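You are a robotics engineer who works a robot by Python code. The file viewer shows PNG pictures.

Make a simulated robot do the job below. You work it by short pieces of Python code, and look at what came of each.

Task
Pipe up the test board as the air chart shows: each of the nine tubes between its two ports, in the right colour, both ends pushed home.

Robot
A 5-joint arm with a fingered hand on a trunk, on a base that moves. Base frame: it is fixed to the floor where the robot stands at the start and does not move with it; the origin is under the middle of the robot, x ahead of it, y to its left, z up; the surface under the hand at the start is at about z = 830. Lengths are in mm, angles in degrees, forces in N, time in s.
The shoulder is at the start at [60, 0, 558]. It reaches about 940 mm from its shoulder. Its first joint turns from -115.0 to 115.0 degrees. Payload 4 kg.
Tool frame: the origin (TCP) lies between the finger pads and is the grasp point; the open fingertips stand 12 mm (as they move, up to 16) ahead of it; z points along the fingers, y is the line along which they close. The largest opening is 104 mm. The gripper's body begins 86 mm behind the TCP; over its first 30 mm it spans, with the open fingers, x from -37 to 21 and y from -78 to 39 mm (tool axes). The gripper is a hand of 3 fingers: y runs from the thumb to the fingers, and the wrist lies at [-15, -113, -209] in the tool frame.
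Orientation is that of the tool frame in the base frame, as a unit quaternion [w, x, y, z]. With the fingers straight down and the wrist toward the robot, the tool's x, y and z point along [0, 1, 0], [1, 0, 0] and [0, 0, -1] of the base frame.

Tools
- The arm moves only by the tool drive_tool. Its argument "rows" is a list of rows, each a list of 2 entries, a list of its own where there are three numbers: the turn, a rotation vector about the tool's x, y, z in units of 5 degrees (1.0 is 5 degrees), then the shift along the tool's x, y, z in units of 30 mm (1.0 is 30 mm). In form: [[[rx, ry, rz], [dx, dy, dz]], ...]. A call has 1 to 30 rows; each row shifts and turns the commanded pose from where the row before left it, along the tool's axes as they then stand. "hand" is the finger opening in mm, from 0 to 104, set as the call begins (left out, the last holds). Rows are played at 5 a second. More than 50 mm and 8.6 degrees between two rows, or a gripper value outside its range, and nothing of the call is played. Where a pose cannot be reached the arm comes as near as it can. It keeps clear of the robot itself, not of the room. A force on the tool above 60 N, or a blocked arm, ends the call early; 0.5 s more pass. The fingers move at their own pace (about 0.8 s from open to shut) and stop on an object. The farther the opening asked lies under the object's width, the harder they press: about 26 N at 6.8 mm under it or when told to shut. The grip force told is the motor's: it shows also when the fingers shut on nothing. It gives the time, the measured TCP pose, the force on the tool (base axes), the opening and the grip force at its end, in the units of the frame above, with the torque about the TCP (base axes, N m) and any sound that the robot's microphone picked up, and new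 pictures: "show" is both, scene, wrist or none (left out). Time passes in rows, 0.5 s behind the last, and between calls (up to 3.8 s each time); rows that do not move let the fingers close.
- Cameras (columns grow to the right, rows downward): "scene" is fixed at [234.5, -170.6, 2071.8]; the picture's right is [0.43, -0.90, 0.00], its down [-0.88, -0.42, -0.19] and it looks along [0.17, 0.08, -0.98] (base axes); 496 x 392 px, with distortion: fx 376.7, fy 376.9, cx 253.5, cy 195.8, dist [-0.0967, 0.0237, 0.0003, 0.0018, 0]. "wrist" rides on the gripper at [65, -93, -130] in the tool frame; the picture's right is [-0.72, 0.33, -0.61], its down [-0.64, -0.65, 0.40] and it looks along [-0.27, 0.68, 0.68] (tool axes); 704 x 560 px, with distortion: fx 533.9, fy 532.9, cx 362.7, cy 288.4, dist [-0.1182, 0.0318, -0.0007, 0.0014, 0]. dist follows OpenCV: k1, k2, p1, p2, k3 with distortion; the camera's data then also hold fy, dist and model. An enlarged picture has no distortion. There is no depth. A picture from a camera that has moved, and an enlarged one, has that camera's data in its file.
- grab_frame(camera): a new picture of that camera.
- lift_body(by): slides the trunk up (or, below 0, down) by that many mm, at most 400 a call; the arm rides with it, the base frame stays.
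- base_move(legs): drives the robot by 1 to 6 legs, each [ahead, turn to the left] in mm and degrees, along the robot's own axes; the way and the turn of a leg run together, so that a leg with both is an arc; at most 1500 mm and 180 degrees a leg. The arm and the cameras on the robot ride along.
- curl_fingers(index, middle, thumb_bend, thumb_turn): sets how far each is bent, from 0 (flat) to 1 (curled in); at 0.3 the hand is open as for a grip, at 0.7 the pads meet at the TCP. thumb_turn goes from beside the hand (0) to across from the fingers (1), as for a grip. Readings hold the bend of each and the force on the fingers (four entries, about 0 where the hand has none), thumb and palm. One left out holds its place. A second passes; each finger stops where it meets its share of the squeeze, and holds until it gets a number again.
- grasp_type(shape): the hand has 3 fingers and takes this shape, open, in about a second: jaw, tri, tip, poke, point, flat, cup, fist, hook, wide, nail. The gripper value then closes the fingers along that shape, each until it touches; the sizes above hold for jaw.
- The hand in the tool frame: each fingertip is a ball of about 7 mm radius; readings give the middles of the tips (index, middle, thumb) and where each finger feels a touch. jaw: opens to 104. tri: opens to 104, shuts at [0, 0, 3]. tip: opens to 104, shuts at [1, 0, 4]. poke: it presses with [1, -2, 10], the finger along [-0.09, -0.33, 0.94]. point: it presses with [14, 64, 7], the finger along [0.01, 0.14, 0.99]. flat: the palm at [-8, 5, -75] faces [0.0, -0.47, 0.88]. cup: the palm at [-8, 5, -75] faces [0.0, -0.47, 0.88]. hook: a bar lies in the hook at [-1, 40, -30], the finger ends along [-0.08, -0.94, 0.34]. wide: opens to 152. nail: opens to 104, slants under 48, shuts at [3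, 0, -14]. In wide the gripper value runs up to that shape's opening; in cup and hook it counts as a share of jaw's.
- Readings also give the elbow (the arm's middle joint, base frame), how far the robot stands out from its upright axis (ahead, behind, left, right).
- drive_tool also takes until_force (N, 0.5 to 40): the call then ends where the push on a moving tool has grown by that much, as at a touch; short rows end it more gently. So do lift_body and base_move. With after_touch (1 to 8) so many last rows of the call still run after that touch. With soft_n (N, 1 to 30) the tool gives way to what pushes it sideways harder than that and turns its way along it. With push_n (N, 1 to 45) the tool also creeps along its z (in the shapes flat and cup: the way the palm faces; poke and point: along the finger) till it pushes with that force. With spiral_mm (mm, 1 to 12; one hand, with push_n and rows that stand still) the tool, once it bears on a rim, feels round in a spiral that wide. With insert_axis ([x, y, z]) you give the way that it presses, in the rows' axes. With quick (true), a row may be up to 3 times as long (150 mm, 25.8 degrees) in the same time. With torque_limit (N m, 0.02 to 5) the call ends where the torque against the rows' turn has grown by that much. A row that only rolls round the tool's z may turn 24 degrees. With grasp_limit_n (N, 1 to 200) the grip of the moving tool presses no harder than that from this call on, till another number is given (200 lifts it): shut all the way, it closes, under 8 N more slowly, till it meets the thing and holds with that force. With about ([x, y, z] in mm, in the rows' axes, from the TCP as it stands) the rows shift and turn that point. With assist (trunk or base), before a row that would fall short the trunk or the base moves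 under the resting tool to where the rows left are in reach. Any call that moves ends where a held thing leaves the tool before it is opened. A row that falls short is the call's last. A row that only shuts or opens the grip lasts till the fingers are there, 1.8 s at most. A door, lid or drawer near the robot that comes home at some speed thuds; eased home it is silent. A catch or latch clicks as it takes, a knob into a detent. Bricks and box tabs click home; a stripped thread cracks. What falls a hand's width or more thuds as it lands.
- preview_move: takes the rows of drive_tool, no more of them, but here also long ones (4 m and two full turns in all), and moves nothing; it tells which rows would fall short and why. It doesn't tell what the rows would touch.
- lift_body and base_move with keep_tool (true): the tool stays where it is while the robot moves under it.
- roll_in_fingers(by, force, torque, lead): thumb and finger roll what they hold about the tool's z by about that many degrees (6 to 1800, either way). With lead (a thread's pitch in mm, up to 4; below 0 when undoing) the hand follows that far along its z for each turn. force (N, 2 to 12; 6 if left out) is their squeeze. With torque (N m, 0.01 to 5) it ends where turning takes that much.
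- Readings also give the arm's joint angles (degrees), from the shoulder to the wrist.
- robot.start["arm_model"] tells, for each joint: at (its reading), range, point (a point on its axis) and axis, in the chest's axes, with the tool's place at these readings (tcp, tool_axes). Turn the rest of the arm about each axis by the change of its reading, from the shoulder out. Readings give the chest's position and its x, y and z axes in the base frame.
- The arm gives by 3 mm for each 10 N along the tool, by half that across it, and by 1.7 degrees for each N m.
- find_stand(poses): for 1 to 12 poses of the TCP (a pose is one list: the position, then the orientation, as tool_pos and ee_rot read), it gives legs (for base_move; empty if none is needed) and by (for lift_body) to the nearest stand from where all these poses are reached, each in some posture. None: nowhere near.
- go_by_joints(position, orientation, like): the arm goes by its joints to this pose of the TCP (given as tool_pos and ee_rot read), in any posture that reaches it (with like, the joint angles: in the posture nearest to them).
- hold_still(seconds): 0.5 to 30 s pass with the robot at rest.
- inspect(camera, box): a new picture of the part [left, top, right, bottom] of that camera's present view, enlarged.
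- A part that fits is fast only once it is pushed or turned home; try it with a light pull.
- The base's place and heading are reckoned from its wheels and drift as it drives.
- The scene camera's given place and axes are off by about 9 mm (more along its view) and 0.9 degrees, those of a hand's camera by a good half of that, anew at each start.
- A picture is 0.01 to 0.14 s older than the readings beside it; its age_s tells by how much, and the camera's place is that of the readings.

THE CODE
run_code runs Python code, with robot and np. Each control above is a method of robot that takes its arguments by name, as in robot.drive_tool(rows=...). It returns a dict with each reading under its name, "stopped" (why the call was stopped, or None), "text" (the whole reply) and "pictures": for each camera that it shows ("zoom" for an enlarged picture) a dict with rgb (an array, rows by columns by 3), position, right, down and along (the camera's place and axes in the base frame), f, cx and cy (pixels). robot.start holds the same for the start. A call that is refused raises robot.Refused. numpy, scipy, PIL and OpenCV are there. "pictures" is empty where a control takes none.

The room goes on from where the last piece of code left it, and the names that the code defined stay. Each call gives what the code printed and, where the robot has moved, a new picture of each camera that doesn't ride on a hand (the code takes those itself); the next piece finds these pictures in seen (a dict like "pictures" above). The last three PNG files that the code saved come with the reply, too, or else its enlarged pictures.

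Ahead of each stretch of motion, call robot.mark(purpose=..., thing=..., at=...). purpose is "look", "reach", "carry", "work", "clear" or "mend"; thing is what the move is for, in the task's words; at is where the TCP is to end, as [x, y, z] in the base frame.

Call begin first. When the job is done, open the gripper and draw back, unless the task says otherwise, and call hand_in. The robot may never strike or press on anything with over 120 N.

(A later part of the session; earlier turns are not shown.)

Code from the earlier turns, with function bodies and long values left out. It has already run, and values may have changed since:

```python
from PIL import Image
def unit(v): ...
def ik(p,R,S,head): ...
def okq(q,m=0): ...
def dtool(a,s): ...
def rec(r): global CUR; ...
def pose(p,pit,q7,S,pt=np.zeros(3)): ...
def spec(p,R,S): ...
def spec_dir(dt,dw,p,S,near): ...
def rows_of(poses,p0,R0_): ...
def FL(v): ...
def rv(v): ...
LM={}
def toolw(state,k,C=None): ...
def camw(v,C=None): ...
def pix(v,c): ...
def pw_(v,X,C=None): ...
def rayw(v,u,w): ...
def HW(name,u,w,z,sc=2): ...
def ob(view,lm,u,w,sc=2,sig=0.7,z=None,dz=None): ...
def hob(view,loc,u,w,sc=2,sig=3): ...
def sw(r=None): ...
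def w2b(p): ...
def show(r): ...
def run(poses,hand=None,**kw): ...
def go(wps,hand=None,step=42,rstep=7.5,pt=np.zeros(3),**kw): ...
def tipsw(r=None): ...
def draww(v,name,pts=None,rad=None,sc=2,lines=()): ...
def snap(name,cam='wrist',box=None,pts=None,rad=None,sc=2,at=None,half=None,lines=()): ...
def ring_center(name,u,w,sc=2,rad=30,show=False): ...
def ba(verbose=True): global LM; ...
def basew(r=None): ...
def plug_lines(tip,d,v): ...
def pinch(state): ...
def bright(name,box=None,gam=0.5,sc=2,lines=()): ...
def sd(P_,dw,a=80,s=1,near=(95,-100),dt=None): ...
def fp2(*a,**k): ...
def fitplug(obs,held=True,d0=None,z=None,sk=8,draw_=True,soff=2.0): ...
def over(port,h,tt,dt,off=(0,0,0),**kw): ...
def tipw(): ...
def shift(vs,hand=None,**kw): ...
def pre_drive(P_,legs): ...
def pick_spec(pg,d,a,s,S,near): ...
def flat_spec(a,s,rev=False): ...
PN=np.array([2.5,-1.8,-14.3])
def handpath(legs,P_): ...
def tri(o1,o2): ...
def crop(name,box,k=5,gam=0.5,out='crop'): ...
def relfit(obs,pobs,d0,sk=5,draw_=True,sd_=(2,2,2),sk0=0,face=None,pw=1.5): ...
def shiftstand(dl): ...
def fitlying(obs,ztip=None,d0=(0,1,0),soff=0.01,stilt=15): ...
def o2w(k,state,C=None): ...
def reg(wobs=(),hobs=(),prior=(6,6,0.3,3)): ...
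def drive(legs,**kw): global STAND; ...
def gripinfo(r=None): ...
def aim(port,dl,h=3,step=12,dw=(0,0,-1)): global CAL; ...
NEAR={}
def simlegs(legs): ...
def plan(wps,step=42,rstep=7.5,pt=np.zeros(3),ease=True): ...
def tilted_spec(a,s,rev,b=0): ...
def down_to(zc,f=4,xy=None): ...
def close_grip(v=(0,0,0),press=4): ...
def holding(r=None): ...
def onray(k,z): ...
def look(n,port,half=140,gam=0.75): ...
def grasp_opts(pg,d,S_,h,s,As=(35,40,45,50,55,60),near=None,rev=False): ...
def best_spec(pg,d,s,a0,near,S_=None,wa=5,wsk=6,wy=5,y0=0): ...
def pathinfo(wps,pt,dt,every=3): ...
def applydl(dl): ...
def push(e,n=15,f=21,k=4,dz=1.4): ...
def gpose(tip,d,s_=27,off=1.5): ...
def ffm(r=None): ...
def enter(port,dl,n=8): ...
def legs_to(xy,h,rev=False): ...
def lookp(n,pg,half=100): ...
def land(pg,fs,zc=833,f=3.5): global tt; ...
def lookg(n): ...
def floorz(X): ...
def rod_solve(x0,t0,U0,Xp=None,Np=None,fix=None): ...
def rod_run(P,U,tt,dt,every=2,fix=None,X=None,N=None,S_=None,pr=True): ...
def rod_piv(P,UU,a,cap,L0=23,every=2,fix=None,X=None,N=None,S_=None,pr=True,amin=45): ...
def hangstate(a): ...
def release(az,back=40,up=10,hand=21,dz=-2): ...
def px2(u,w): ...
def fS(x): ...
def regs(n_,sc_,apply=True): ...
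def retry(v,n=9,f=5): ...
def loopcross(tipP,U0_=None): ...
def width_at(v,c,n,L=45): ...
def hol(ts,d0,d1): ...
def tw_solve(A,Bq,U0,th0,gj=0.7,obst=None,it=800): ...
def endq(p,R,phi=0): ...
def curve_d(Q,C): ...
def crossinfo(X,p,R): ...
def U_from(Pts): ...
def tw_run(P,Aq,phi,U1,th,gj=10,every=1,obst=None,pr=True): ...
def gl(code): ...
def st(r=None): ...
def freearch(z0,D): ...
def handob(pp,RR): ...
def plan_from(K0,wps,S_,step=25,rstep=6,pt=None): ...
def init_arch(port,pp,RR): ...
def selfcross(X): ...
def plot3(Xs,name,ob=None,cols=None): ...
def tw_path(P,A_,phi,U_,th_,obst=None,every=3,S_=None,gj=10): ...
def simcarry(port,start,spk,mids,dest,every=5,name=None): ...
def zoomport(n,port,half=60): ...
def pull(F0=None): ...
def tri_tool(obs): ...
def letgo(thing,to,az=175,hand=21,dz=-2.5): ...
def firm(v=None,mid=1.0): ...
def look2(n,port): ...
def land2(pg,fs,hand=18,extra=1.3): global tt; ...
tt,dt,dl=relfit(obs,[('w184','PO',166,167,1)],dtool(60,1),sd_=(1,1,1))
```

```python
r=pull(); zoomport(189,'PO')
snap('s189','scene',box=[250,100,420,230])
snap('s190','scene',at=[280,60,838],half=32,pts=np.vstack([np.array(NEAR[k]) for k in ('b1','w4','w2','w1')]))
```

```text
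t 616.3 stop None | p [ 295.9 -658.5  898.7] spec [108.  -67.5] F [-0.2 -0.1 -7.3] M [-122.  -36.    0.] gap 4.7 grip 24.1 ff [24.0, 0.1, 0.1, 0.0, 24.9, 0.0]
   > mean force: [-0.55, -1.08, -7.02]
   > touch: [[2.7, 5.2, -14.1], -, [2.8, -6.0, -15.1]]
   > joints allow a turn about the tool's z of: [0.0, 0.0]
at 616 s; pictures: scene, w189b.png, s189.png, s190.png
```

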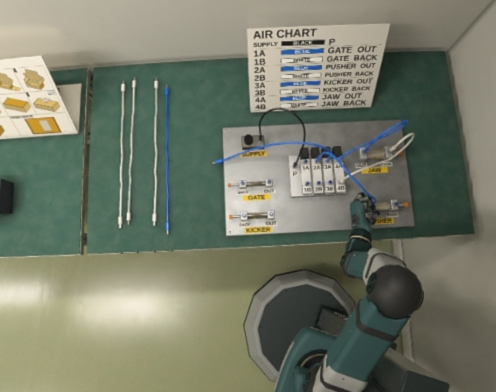

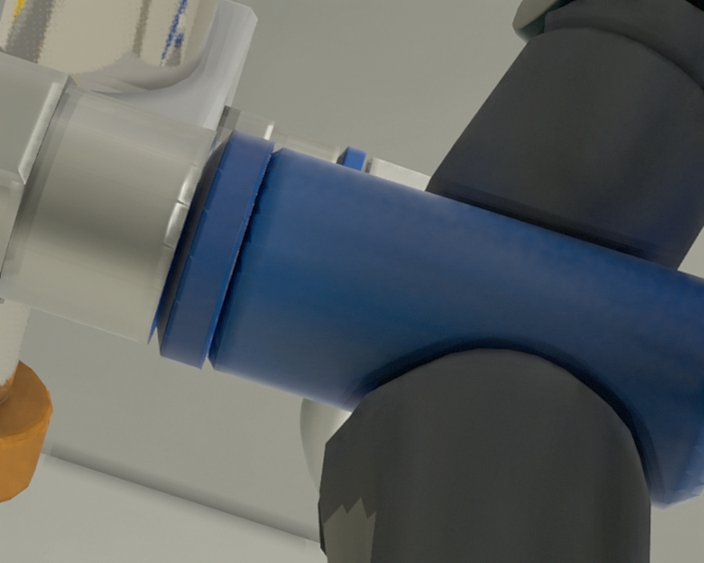

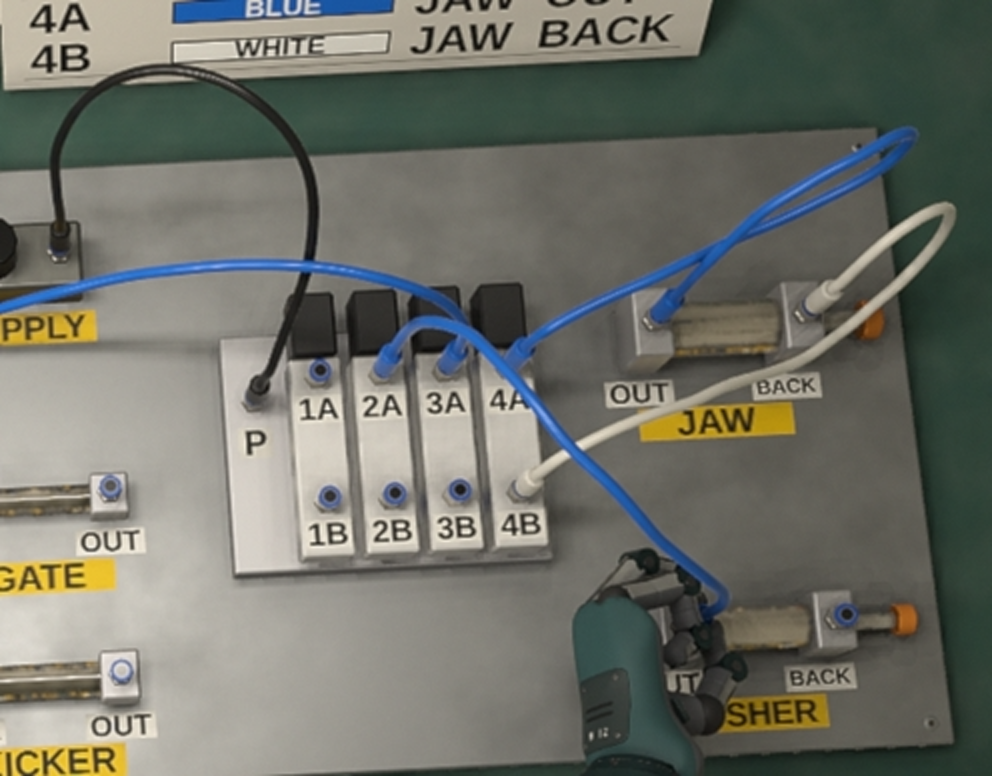

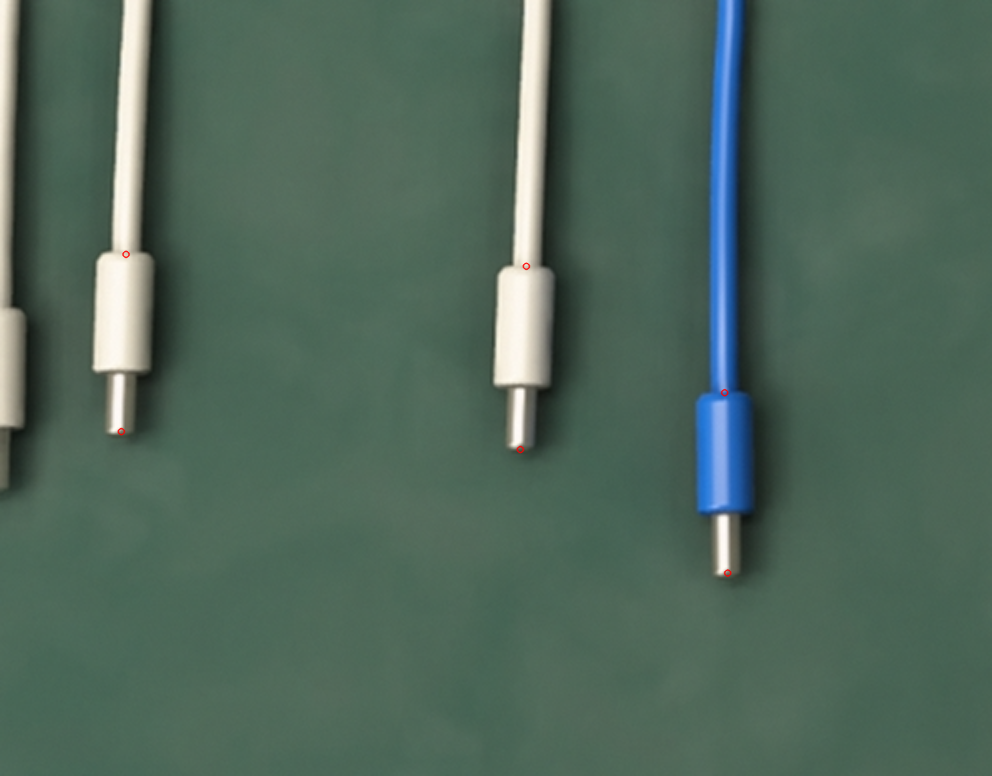

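```python
r=letgo('blue plug at PUSHER OUT',[250,-490,990],az=165)
wps=[([255,-570,970],140,-80),([245,-490,990],175,-95)]
pathinfo(wps,PN,dtool(50,1))
r=go(wps,pt=PN)
tip=NEAR['b1'][0].copy(); d=unit(NEAR['b1'][0]-NEAR['b1'][1]); pg=gpose(tip,d,29.5)
legs=legs_to([-116,305],37); print(legs,simlegs(legs)); print(handpath(legs,sw()[0]))
robot.mark(purpose='reach',thing='blue tube for 1A-GATE OUT, first plug',at=w2b(pg))
r=drive(legs)
p,R,S,hd=sw(); print(p+R@PN,S,hd)
snap('w191',sc=1,pts=np.vstack([np.array(NEAR[k]) for k in ('b1','w4','w2','w1')]))
```

```text
t 618.0 stop None | p [ 268.4 -636.1  930.5] spec [107.7 -67.5] F [-0.5 -0.4  0.1] M [ 30. -28.   0.] gap 22.2 grip 0.1 ff [0.0, 0.0, 0.0, 0.0, 0.0, 0.1]
   > joints allow a turn about the tool's z of: [0.0, 0.0]
pt [ 258.  -598.1  955.6] spec [125. -74.] plug az -129 el -80 y az 32 el -9 cam [ 115. -530.  989.] wr [ 106. -521. 1102.] J [ 87.  21. 142. -38.]
pt [ 254.3 -563.4  972.5] spec [143. -81.] plug az -158 el -64 y az 45 el -24 cam [ 122. -519. 1054.] wr [ 149. -509. 1164.] J [ 83.  14. 135.  -5.]
pt [ 249.5 -524.2  984.1] spec [161. -89.] plug az -157 el -47 y az 66 el -34 cam [ 143. -505. 1105.] wr [ 201. -487. 1201.] J [ 78.  14. 125.  22.]
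pt [ 245. -490.  990.] spec [175. -95.] plug az -152 el -35 y az 86 el -37 cam [ 169. -490. 1133.] wr [ 243. -460. 1213.] J [ 73.  18. 117.  40.]
pt [ 245. -490.  990.] spec [175. -95.] plug az -152 el -35 y az 86 el -37 cam [ 169. -490. 1133.] wr [ 243. -460. 1213.] J [ 73.  18. 117.  40.]
12 rows
t 621.5 stop None | p [ 249.9 -496.9  978.2] spec [175.1 -94.5] F [0.8 1.  0. ] M [-5. -9.  0.] gap 22.2 grip 0.0 ff [0.1, 0.0, 0.1, 0.0, 0.0, 0.0]
   > joints allow a turn about the tool's z of: [20.0, 0.0]
[[418.9, 47.9], [418.9, -78.6]] (array([-115.7,  304.9]), np.float64(36.9), array([-67.7, 341. ]), ('edge gap', 113, 'leg/wall gap', 38))
[[ 256.8 -109.5  978.2]
 [ 105.9  247.3  978.2]
 [ 215.4  181.   978.2]
 [ 258.2   60.4  978.2]]
plan (array([-115.7,  304.9]), np.float64(36.9), array([-67.7, 341. ]), ('edge gap', 113, 'leg/wall gap', 38))
t 627.9 stop None | p [252.6  66.  977.7] spec [175.1 -94.5] F [-0.2 -0.4  0. ] M [-7. 49. 10.] gap 22.2 grip 0.1 ff [0.1, 0.0, 0.0, 0.1, 0.0, 0.1]
   > cut short: leg 2
(array([-123.3,  306.4]), np.float64(37.51730891729531))
[253.3  74.1 989.9] [ -75.7  342.9 1127.2] 37.51730891729531
at 628 s; pictures: scene, w191.png
```

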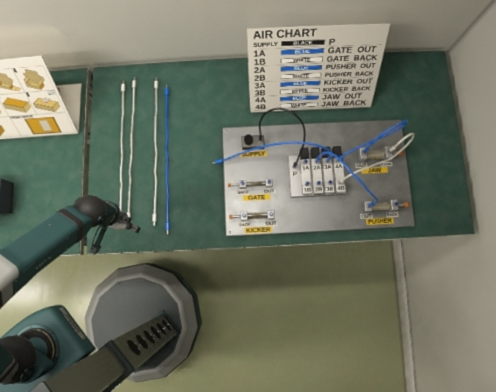

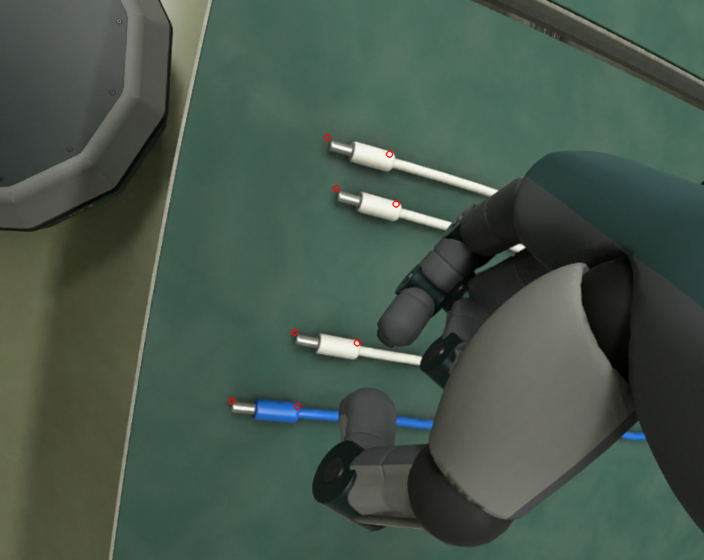

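```python
wob=[('w191',NEAR['b1'][0],232,408,1),('w191',NEAR['b1'][1],300,413,1),('w191',NEAR['w4'][0],296,340,1),('w191',NEAR['w4'][1],360,350,1),('w191',NEAR['w2'][0],338,195,1),('w191',NEAR['w2'][1],399,211,1),('w191',NEAR['w1'][0],330,145,1),('w191',NEAR['w1'][1],393,161,1)]
reg(wob,prior=(30,30,1.0,2))
p,R,S,hd=sw(); print(S,np.linalg.norm((pg-S)[:2]))
fs=best_spec(pg,d,1,50,(233,-122),wy=1.5,y0=0,wa=2)
r=go([([262,35,935],205,-110),(pg+[0,-2,28],*fs)],pt=PN,hand=17.5)
lookp(192,pg); print(tipsw()[[0,2]])
```

```text
reg: hand moved by [-1.9  3.9 -1.2] stand [-5.5  6.3 -0.8 -4.2] res [ 0.9 -0.  -0.5  0.1  0.2 -0.4 -0.5 -0.1  0.4  0.3 -0.3  0.1  0.1 -0.2 -0.5  0.1]
[ -78.7  345.5 1126. ] 480.5990400034908
spec [ 232.4 -124.8] a, skew, y tilt [49.5  8.5 -0.3] q [  78.    80.7   43.6  108.2 -124.8] cam [307.9 -73.8 970.2] wrist [421.5 -77.5 975.7]
t 630.3 stop None | p [257.3   8.3 853.8] spec [ 232.4 -124.9] F [-0.1  0.9 -0.8] M [-18.  10. -30.] gap 17.6 grip 0.1 ff [0.0, 0.0, 0.0, 0.0, 0.0, 0.0]
   > joints allow a turn about the tool's z of: [0.0, 0.0]
[[261.5  24.9 866.7]
 [268.9  -7.3 867.4]]
at 630 s; pictures: scene, w192b.png, s192.png
```

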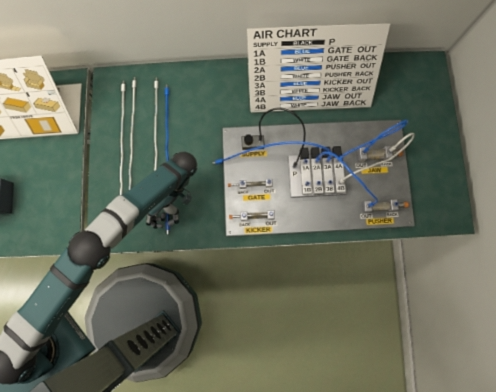

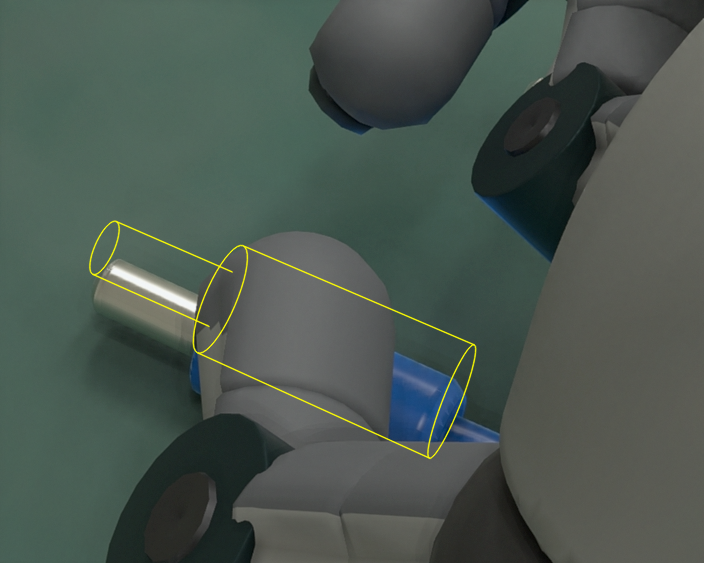

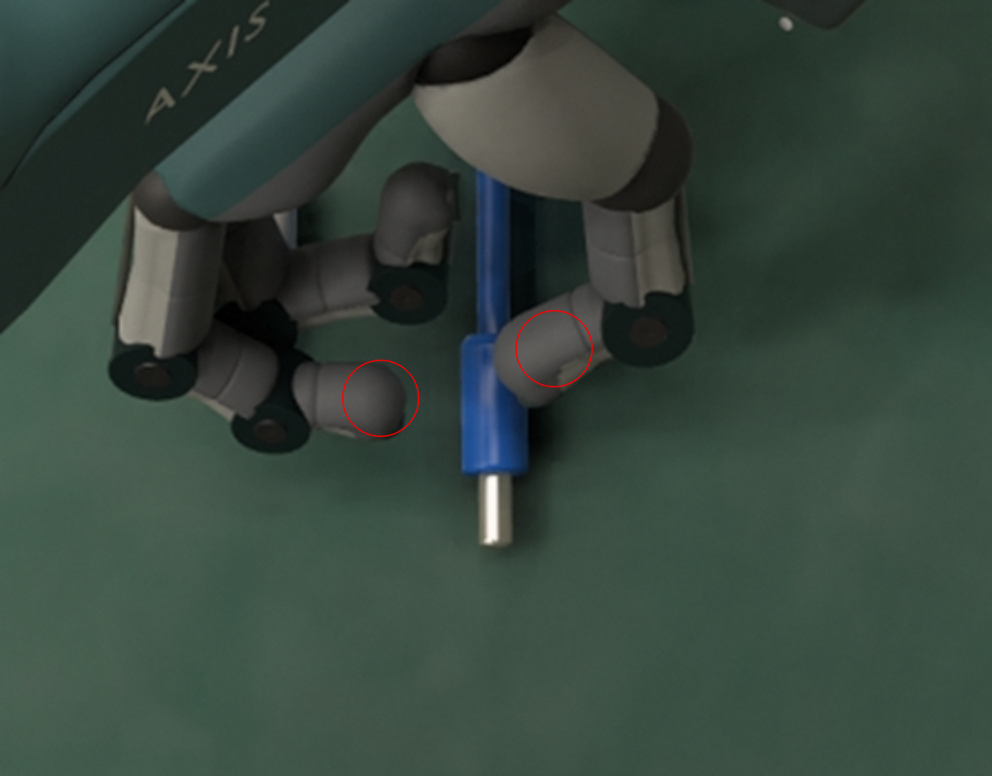

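```python
reg([('w192',NEAR['b1'][0],107,284,1)],[('s192',0,368,401),('s192',2,533,357)],prior=(8,8,0.01,2))
pg=gpose(tip,d,29)+[0,-3,0]
r=land2(pg,fs,hand=None); lookg(193)
```

```text
reg: hand moved by [-1.3  2.6  1.9] stand [-6.8  8.9 -0.8 -2.3] res [-0.6 -0.5 -1.5  1.2  1.5 -0.7]
t 631.0 stop None | p [258.4   8.5 833.7] spec [ 232.5 -124.8] F [ 0.5 -0.2 -0.1] M [  5.   9. -20.] gap 17.6 grip 0.0 ff [0.0, 0.1, 0.0, 0.0, 0.1, 0.0]
   > joints allow a turn about the tool's z of: [0.0, 0.0]
t 632.8 stop stopped in row 5: the force on the tool changed by as much as was asked; the commanded pose now lies on the row's line, as far along as the tool got | p [259.    7.4 824. ] spec [ 232.3 -125. ] F [-0.  -1.1  1.6] M [  3. -36. -10.] gap 17.8 grip 0.0 ff [0.1, 0.0, 0.0, 0.0, 0.0, 0.0]
   > joints allow a turn about the tool's z of: [0.0, 0.0]
   > stopped in row 5: the force on the tool changed by as much as was asked; the commanded pose now lies on the row's line, as far along as the tool got
[[263.2  24.  836.8]
 [270.1  -8.3 837.8]] [266.6   6.8 836.5]
at 633 s; pictures: scene, w193b.png, s193.png
```

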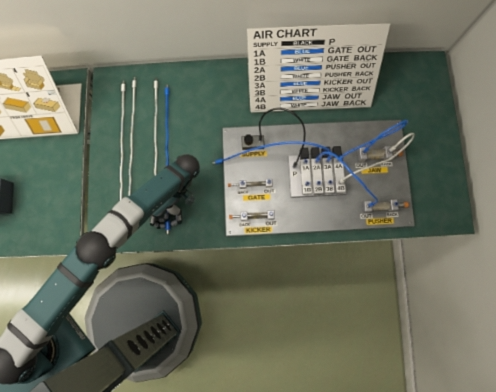

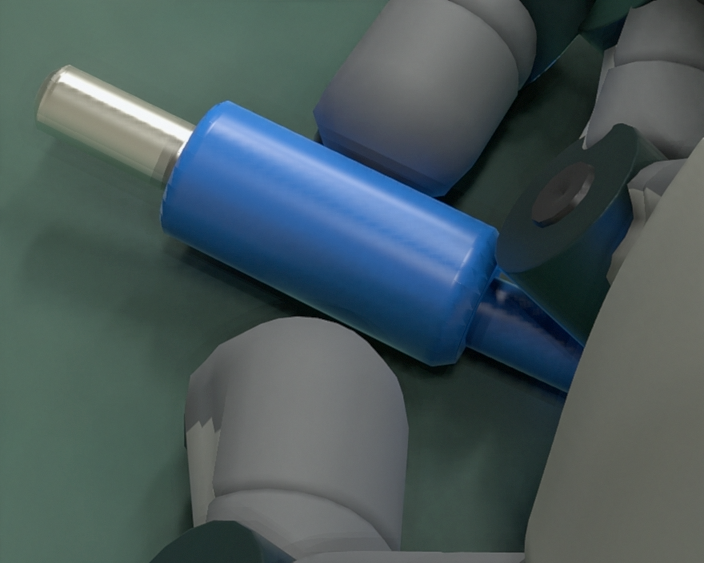

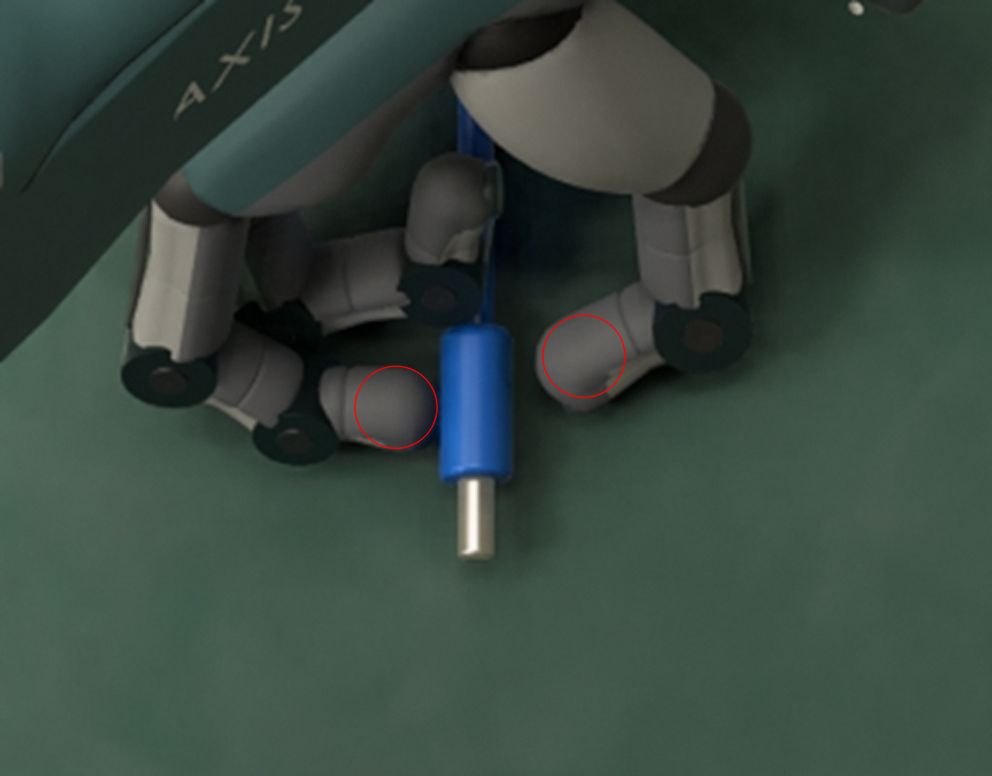

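```python
r=shift([[-0.7,0.7,-0.5],[-1.2,1.3,-1.3],[-1.2,1.3,-2],[-1.2,1.3,-2]],hand=9); gripinfo()
r=firm(); lookg(194)
```

```text
t 634.1 stop None | p [256.6   8.8 823.2] spec [ 232.3 -125.1] F [1.1 0.4 4.5] M [ 34. -41. -30.] gap 8.7 grip 5.0 ff [10.3, 0.1, 0.1, 0.0, 8.0, 0.0]
   > touch: [[3.4, 8.0, -11.0], -, [1.3, -4.8, -15.4]]
   > joints allow a turn about the tool's z of: [0.0, 0.0]
634.1 gap 8.7 grip 5.0 ff 10.3 8.0 balls 21.9 touch-centre [0.1 1.4 1.8]
635.0 gap 8.0 grip 26.2 ff 23.3 21.4 balls 21.6 touch-centre [ 1.5 -0.4  3.7]
635.8 gap 6.0 grip 22.6 ff 23.7 21.5 balls 21.7 touch-centre [2.5 1.1 4. ]
at 636 s; pictures: scene, w194b.png, s194.png
```

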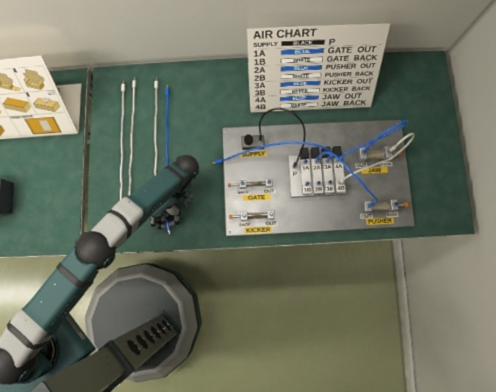

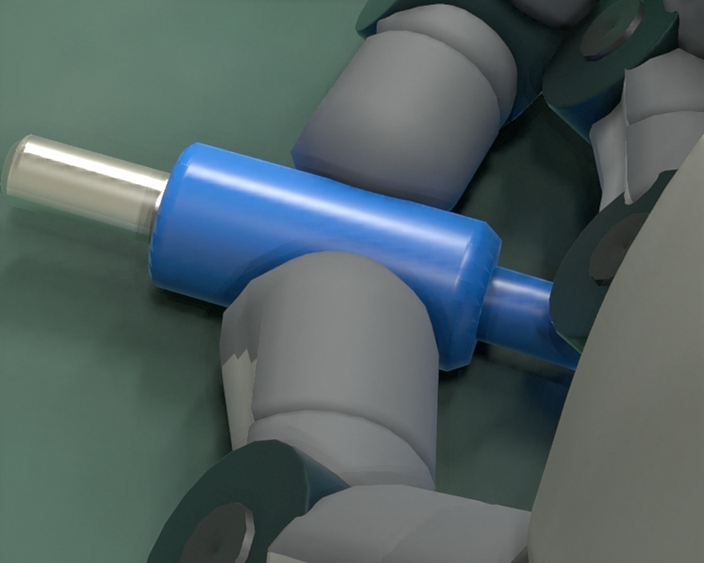

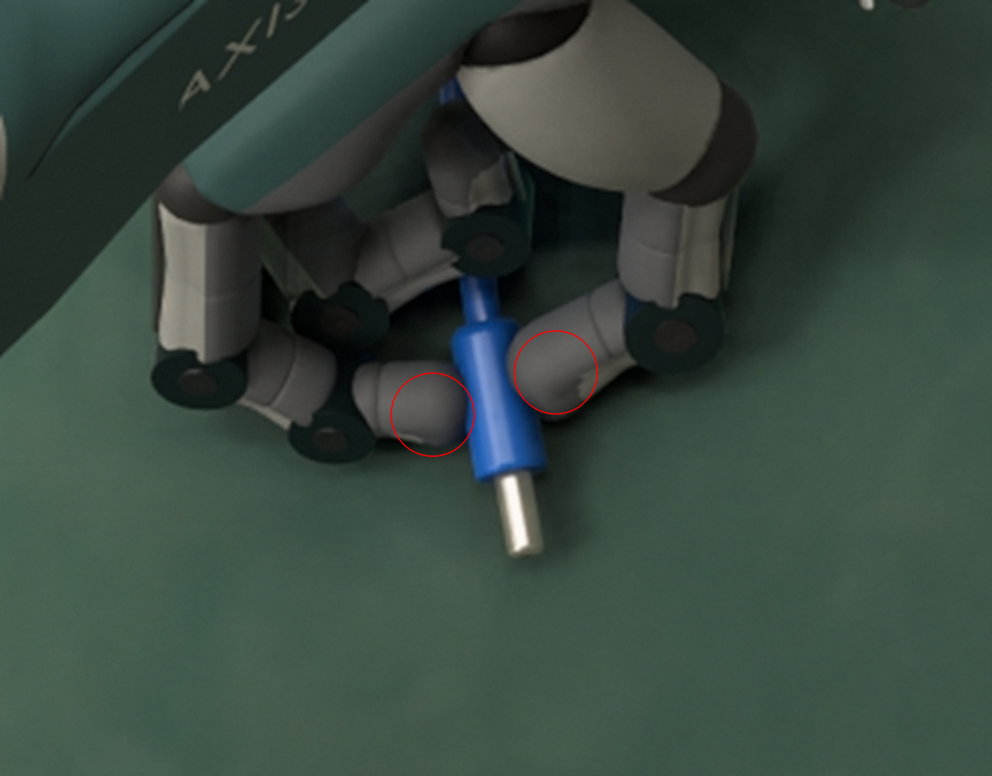

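```python
dt=dtool(50,1); tt=pinch(CUR)+29*dt
p,R,S,hd=sw(); t_=tipw(); print(t_,S,hd)
lift=[(t_+[0,0,40],226,-130),([277,-28,930],180,-150),([335,-70,1040],135,-167),([395,-90,1200],122,-169),([432,-40,1335],122,-169),([460,60,1385],124,-169)]
robot.mark(purpose='carry',thing='blue tube, first plug to port 1A',at=w2b([452,-458,935]))
r=go(lift,pt=tt); gripinfo()
legs=legs_to([-212,-468],68,True); print(legs,simlegs(legs)); print(handpath(legs,sw()[0]))
if CUR['finger forces'][0]>15:
    r=drive(legs); gripinfo()
p,R,S,hd=sw()
snap('w195',at=p+R@PN,half=130,sc=None); bright('w195',sc=1,gam=0.7)
snap('s195','scene',at=p+R@PN,half=41,pts=np.vstack([tipsw()[[0,2]]]))
```

```text
[230.1   6.6 835.1] [ -80.2  348.2 1127.9] 37.754364059583125
t 642.0 stop None | p [ 468.5   88.  1387.7] spec [ 124.1 -169. ] F [-0.1  0.4 -0.5] M [-13.  18.  20.] gap 4.9 grip 21.0 ff [21.6, 0.0, 0.0, 0.1, 20.1, 0.0]
   > touch: [[2.9, 6.4, -11.6], -, [3.5, -4.8, -11.5]]
   > joints allow a turn about the tool's z of: [0.0, 0.0]
642.0 gap 4.9 grip 21.0 ff 21.6 20.1 balls 19.6 touch-centre [-0.   1.3  3.2]
[[-416.2, 76.6], [-416.2, -46.4]] (array([-212.2, -467.9]), np.float64(68.0), array([-189.7, -412.3]), ('edge gap', 132, 'leg/wall gap', 58))
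[[ 367.2  334.3 1387.7]
 [ 135.   464.8 1387.7]
 [ 359.9   80.5 1387.7]
 [ 415.2 -361.3 1387.7]]
plan (array([-212.2, -467.9]), np.float64(68.0), array([-189.7, -412.3]), ('edge gap', 132, 'leg/wall gap', 58))
t 648.6 stop None | p [ 415.2 -366.  1387.7] spec [ 124.2 -168.7] F [ 0.3 -0.1 -0.6] M [-27.  -8. -10.] gap 4.8 grip 20.5 ff [21.1, 0.0, 0.0, 0.0, 19.6, 0.1]
   > touch: [[2.8, 6.3, -12.0], -, [4.0, -5.6, -10.7]]
   > cut short: leg 1
(array([-213.7, -466.8]), np.float64(67.23011263226947))
648.6 gap 4.8 grip 20.5 ff 21.1 19.6 balls 19.6 touch-centre [0.1 0.9 3.4]
at 649 s; pictures: scene, w195b.png, s195.png
```

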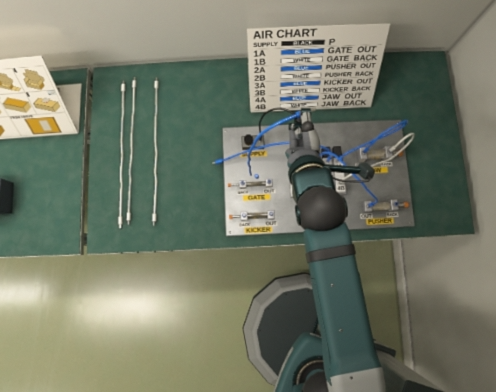

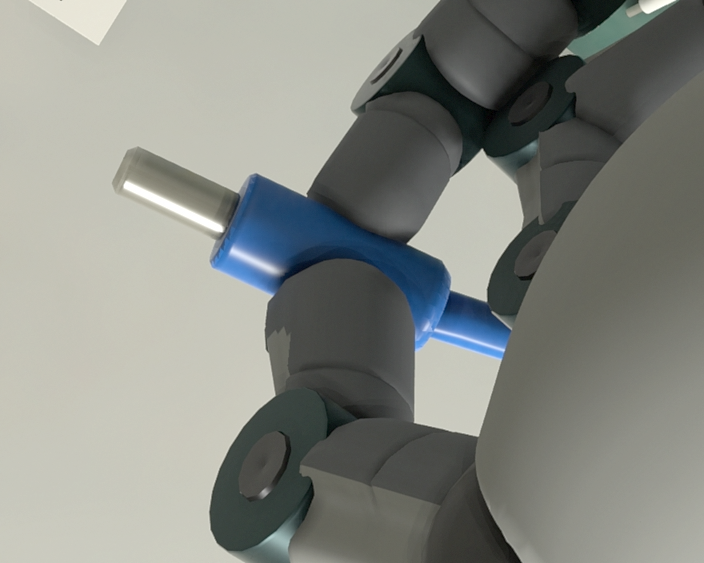

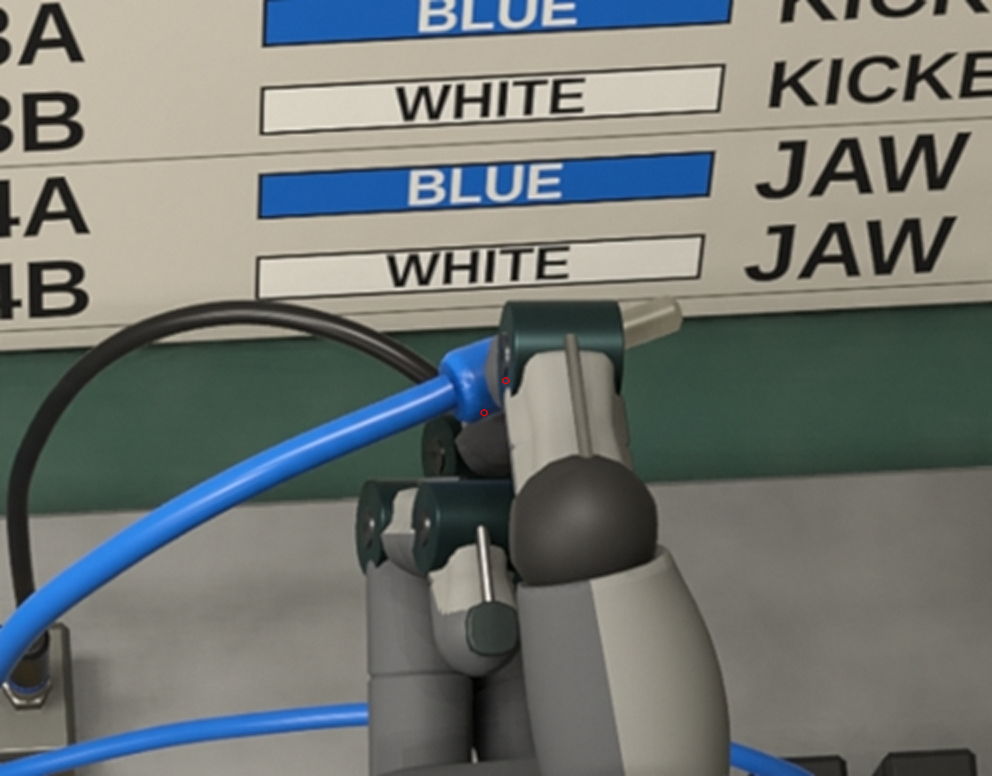

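```python
applydl([3.5,-8.7,0]); p,R,S,hd=sw()
A0=68; dt=dtool(A0,1); tt=pinch(CUR)+30*dt
hv=sd(LM['A1']+[0,0,22],(0,0,-1),dt=dtool(67,1),near=(110,-68)); hvp=pose(hv[0],hv[1],hv[2],S,tt); hvn=hvp[0]+hvp[1]@PN; print(hv,hvn)
K0=([458,-195,1345],116,-167); P1=plan([K0],pt=PN,step=26); print(len(P1))
lay=[([453,-205,1250],109,-158),([422,-265,1165],103,-140),([372,-375,1050],103,-106),([378,-435,978],105,-83),(hvn,hv[1],hv[2])]
P=P1+plan_from(K0,lay,S,step=34,rstep=6.5,pt=PN)[1:]; print(len(P),all(okq(ik(*x,S,hd)[0]) for x in P))
r=run(P); gripinfo()
look(196,'A1'); snap('w197',sc=1,pts=[LM[k] for k in ('A1','A2','A3','B1','B2','B3')])
```

```text
(array([ 442.1, -449.5,  921. ]), np.float64(108.18278616478797), np.float64(-75.66978875151199)) [ 439.3 -450.   953. ]
9
26 True
t 658.9 stop None | p [ 452.4 -459.5  949.6] spec [108.1 -75.7] F [-0.8 -0.6  0.1] M [-54. -16.   0.] gap 4.4 grip 21.2 ff [22.4, 0.0, 0.1, 0.0, 20.6, 0.1]
   > touch: [[3.7, 4.8, -12.4], -, [4.3, -4.3, -12.7]]
   > joints allow a turn about the tool's z of: [0.0, 0.0]
658.9 gap 4.4 grip 21.2 ff 22.4 20.6 balls 19.6 touch-centre [1.1 0.7 2.6]
at 659 s; pictures: scene, w196b.png, s196.png, w197.png
```

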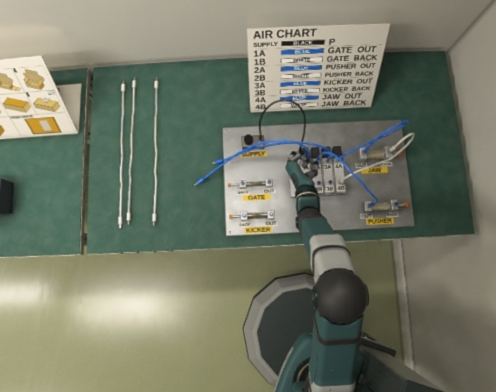

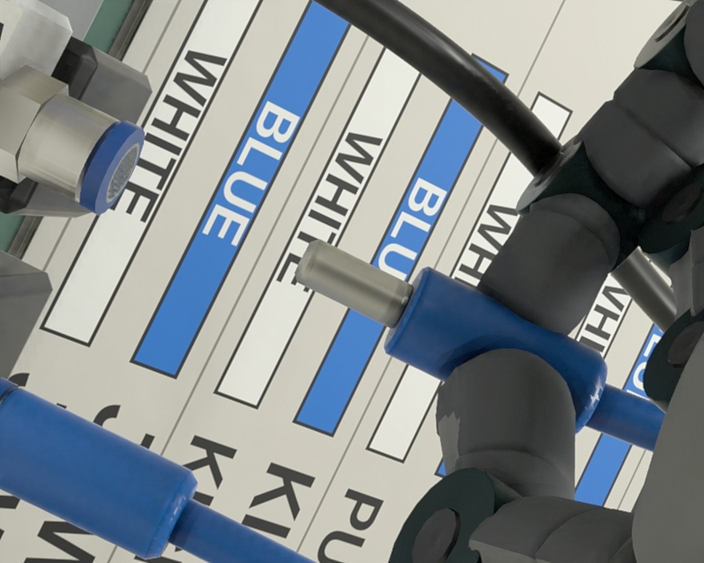

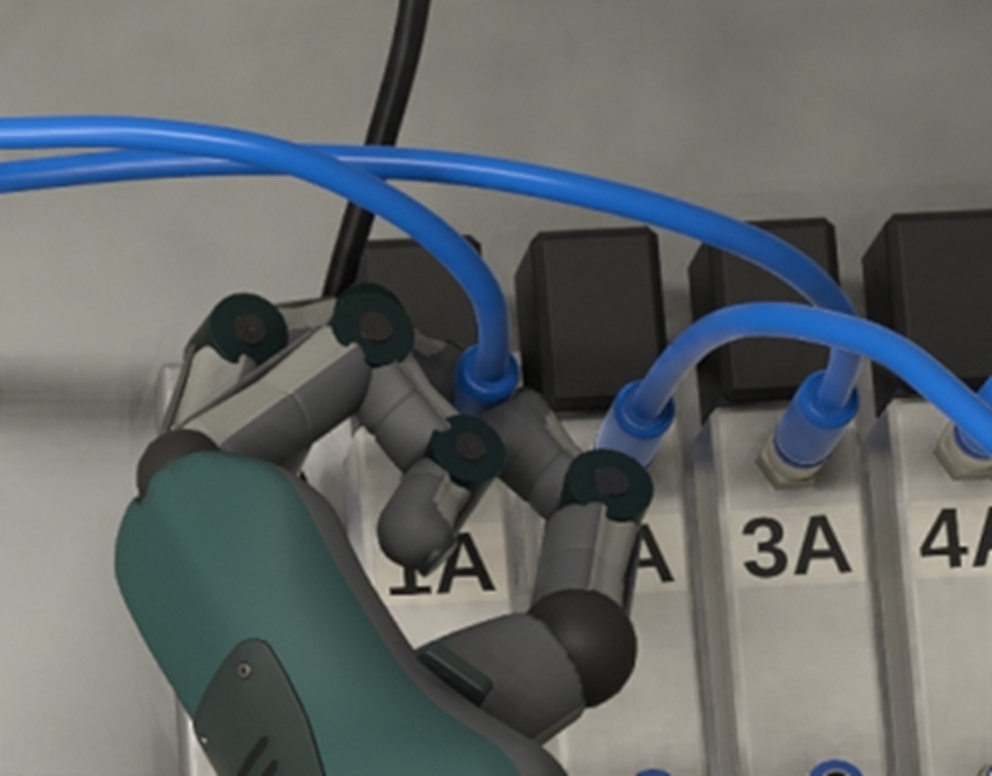

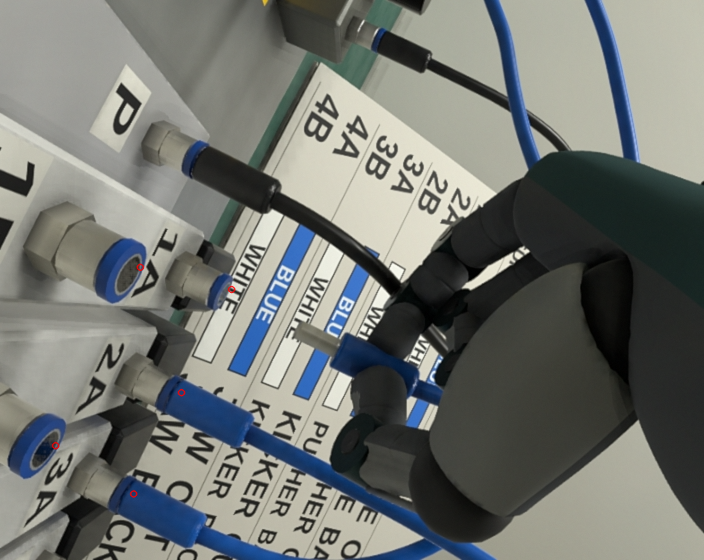

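```python
wob=[('w196','A1',124,173,1),('w197','A1',225,293,1),('w197','B1',128,276,1),('w197','B2',44,450,1),('w197','P',203,161,1)]
reg(wob[:4],prior=(15,15,0.3,3))
obs=[('w196',0,305,263,1),('w196',14,406,308,1),('w196',40,590,394,1),('w196',None,470,337,1),('s196',40,487,373,2)]
tt,dt,dl=relfit(obs,[('w196','A1',124,173,1)],dtool(68,1),sd_=(1,1,1))
```

```text
reg: hand moved by [-0.8  2.3  1.7] stand [-14.4   4.   -0.8  -0.7] res [-0.4 -0.3 -0.5  0.2  0.1 -0.5  0.5  0.6]
fit cost 1.0 tip-port [ 0.3 -0.2 25.9] sd [3.  0.3 0.4] d [   6.   -3. -100.] tilt 3.7 hand shift [-0.4  0.1 -0.2] scale 0.993
  in tool: tip [28.6  0.  -0.4] a 63.5 skew 1.0 pinch from tip 27.4 axis-pinch [ 0.  -0.7 -0.1] face -3.7
at 659 s; pictures: w196f.png, s196f.png
```

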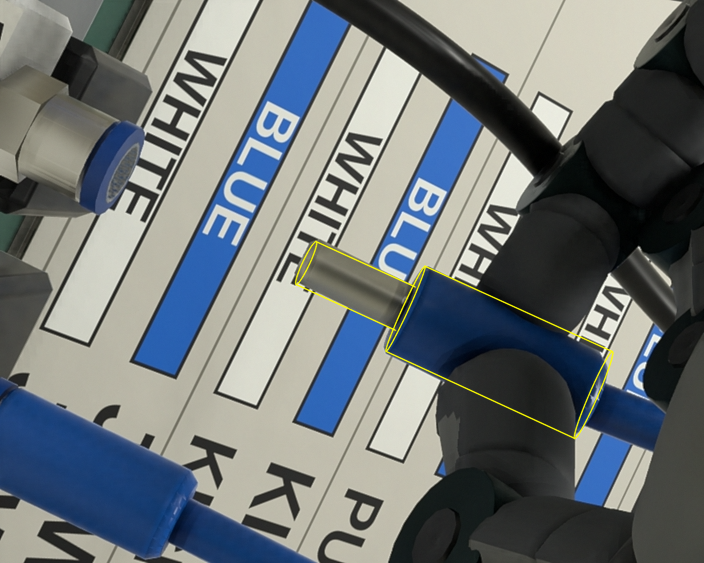

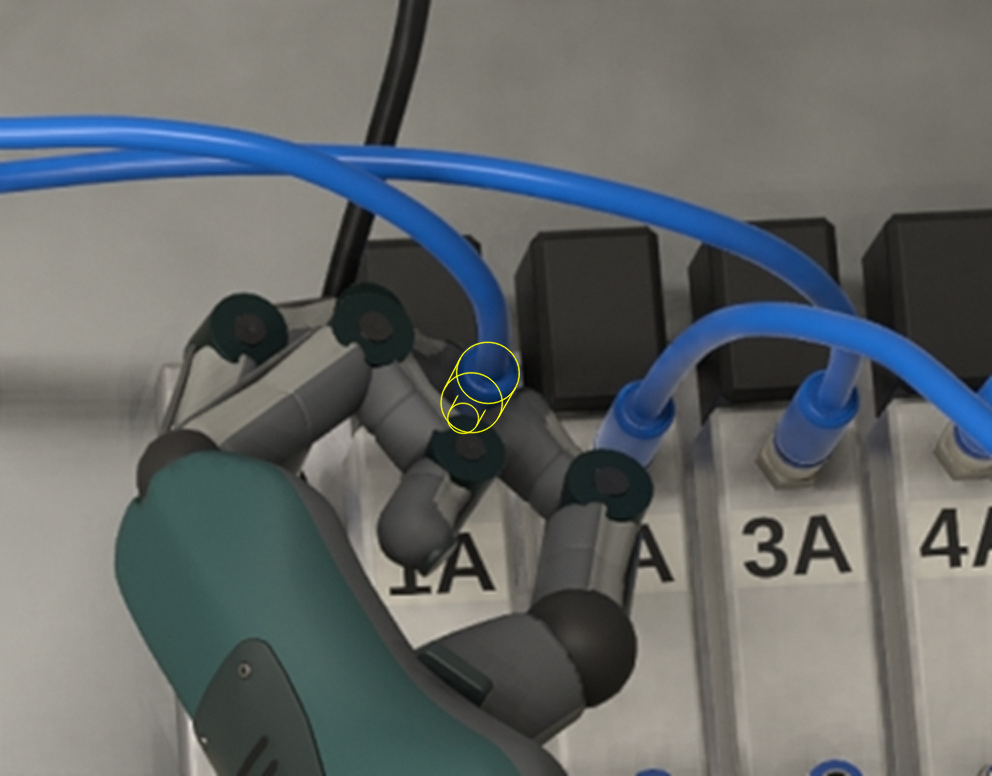

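```python
p,R,S,hd=sw(); v=snap('w198',at=tipw()-20*R@dt,half=60,sc=None); bright('w198',sc=1,gam=0.6)
bright('w198',sc=1,gam=0.6); Image.open('w198b.png').save('w198c.png')
bright('w198',sc=1,gam=0.6,lines=plug_lines(tipw(),R@dt,v))
```

```text
at 659 s; pictures: w198c.png, w198b.png
```

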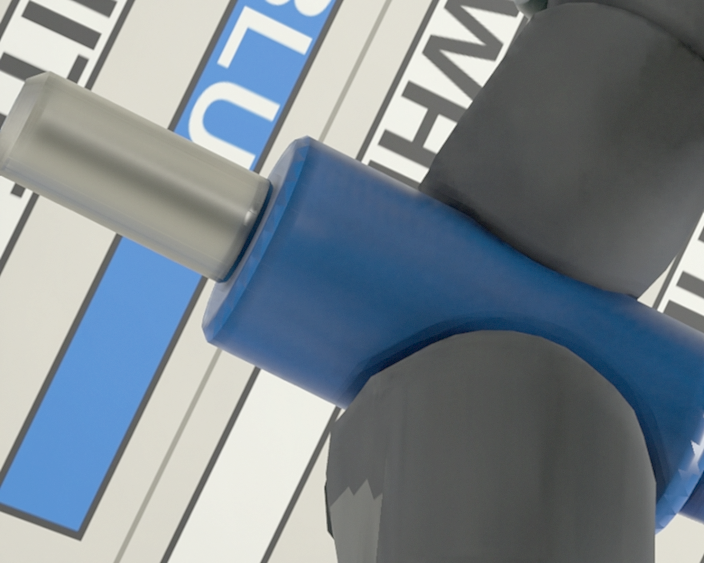

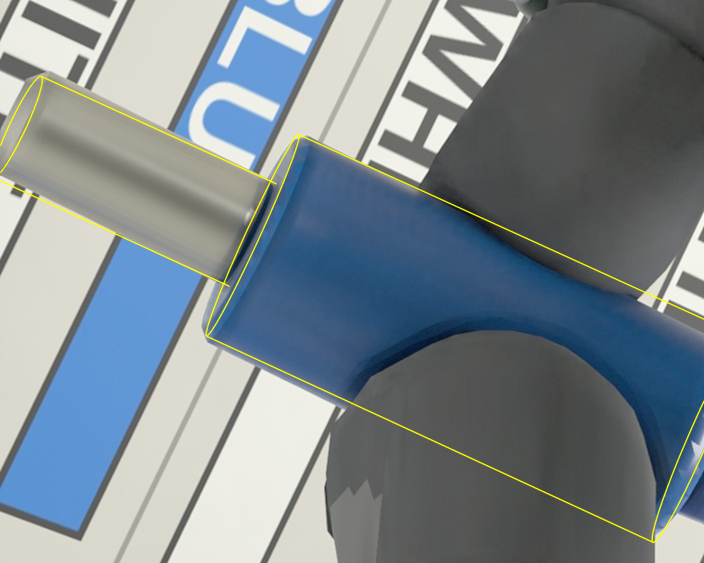

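```python
tt,dt,dl=relfit(obs,[('w196','A1',124,173,1)],dtool(68,1),sd_=(1,1,1),face=(14,3.5,1.0),draw_=False)
r=aim('A1',dl,3.5); gripinfo(); look2(199,'A1')
```

```text
fit cost 1.9 tip-port [-4.4  0.2 26.2] sd [0.8 0.3 0.3] d [  -6.   -2. -100.] tilt 3.6 hand shift [-0.8  0.1 -0.1] scale 0.988
  in tool: tip [29.7 -2.5 -3.7] a 69.1 skew -3.1 pinch from tip 27.3 axis-pinch [ 0.2 -1.3 -0.8] face 3.3
t 660.0 stop None | p [ 454.7 -459.   929.8] spec [104.5 -74.4] F [ 2.1 -0.   3.2] M [110. -48. -90.] gap 4.4 grip 21.3 ff [21.8, 0.0, 0.0, 0.0, 20.1, 0.0]
   > touch: [[2.7, 5.9, -11.5], -, [2.8, -4.9, -12.2]]
   > joints allow a turn about the tool's z of: [0.0, 0.0]
660.0 gap 4.4 grip 21.3 ff 21.8 20.1 balls 19.6 touch-centre [-0.1  0.9  3.3]
tip-port [ 1.3 -1.   4.3] port px [193.2 204.9]
at 660 s; pictures: scene, w199b.png, s199.png
```

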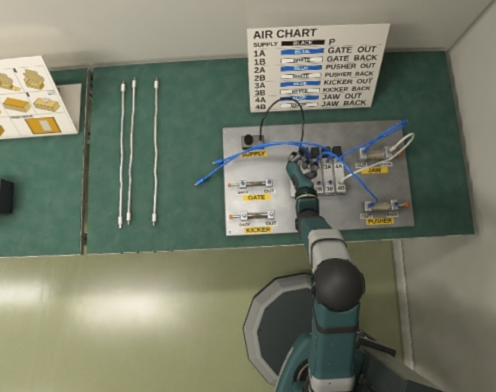

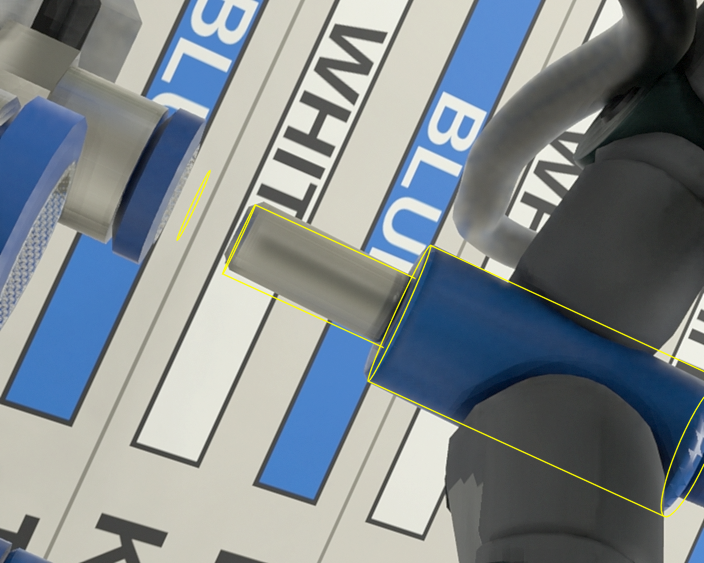

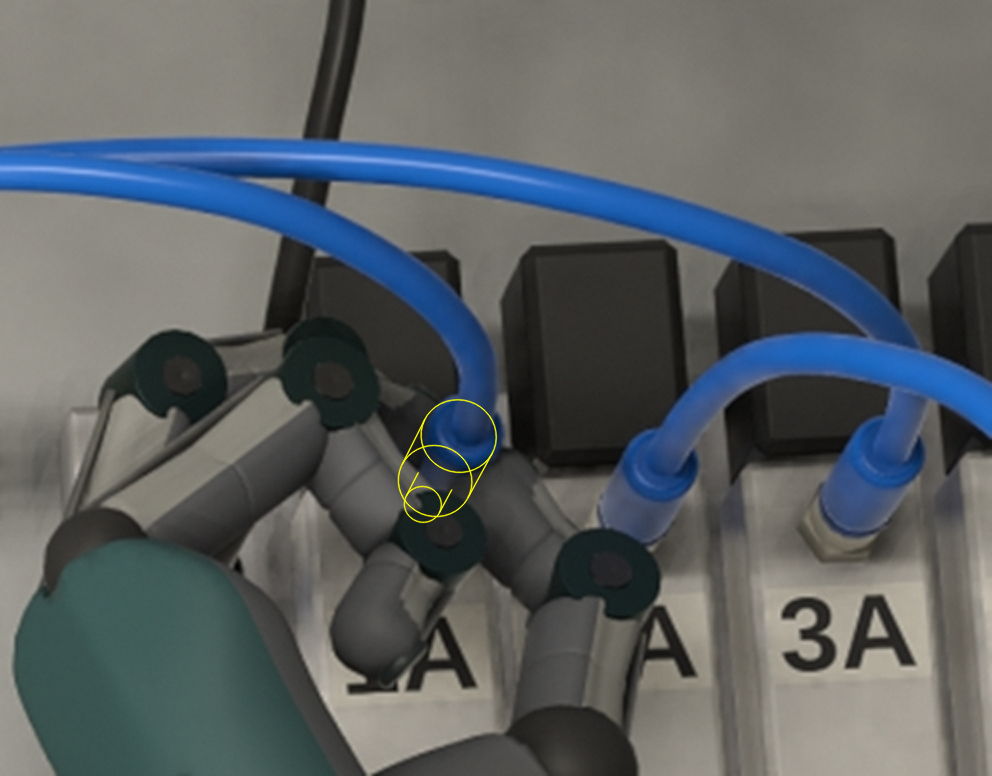

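```python
snap('w200',sc=None); bright('w200',sc=1,gam=0.6)
snap('w201',box=[130,120,500,400],sc=None); bright('w201',sc=1,gam=0.5)
```

```text
at 660 s; pictures: w200b.png, w201b.png
```

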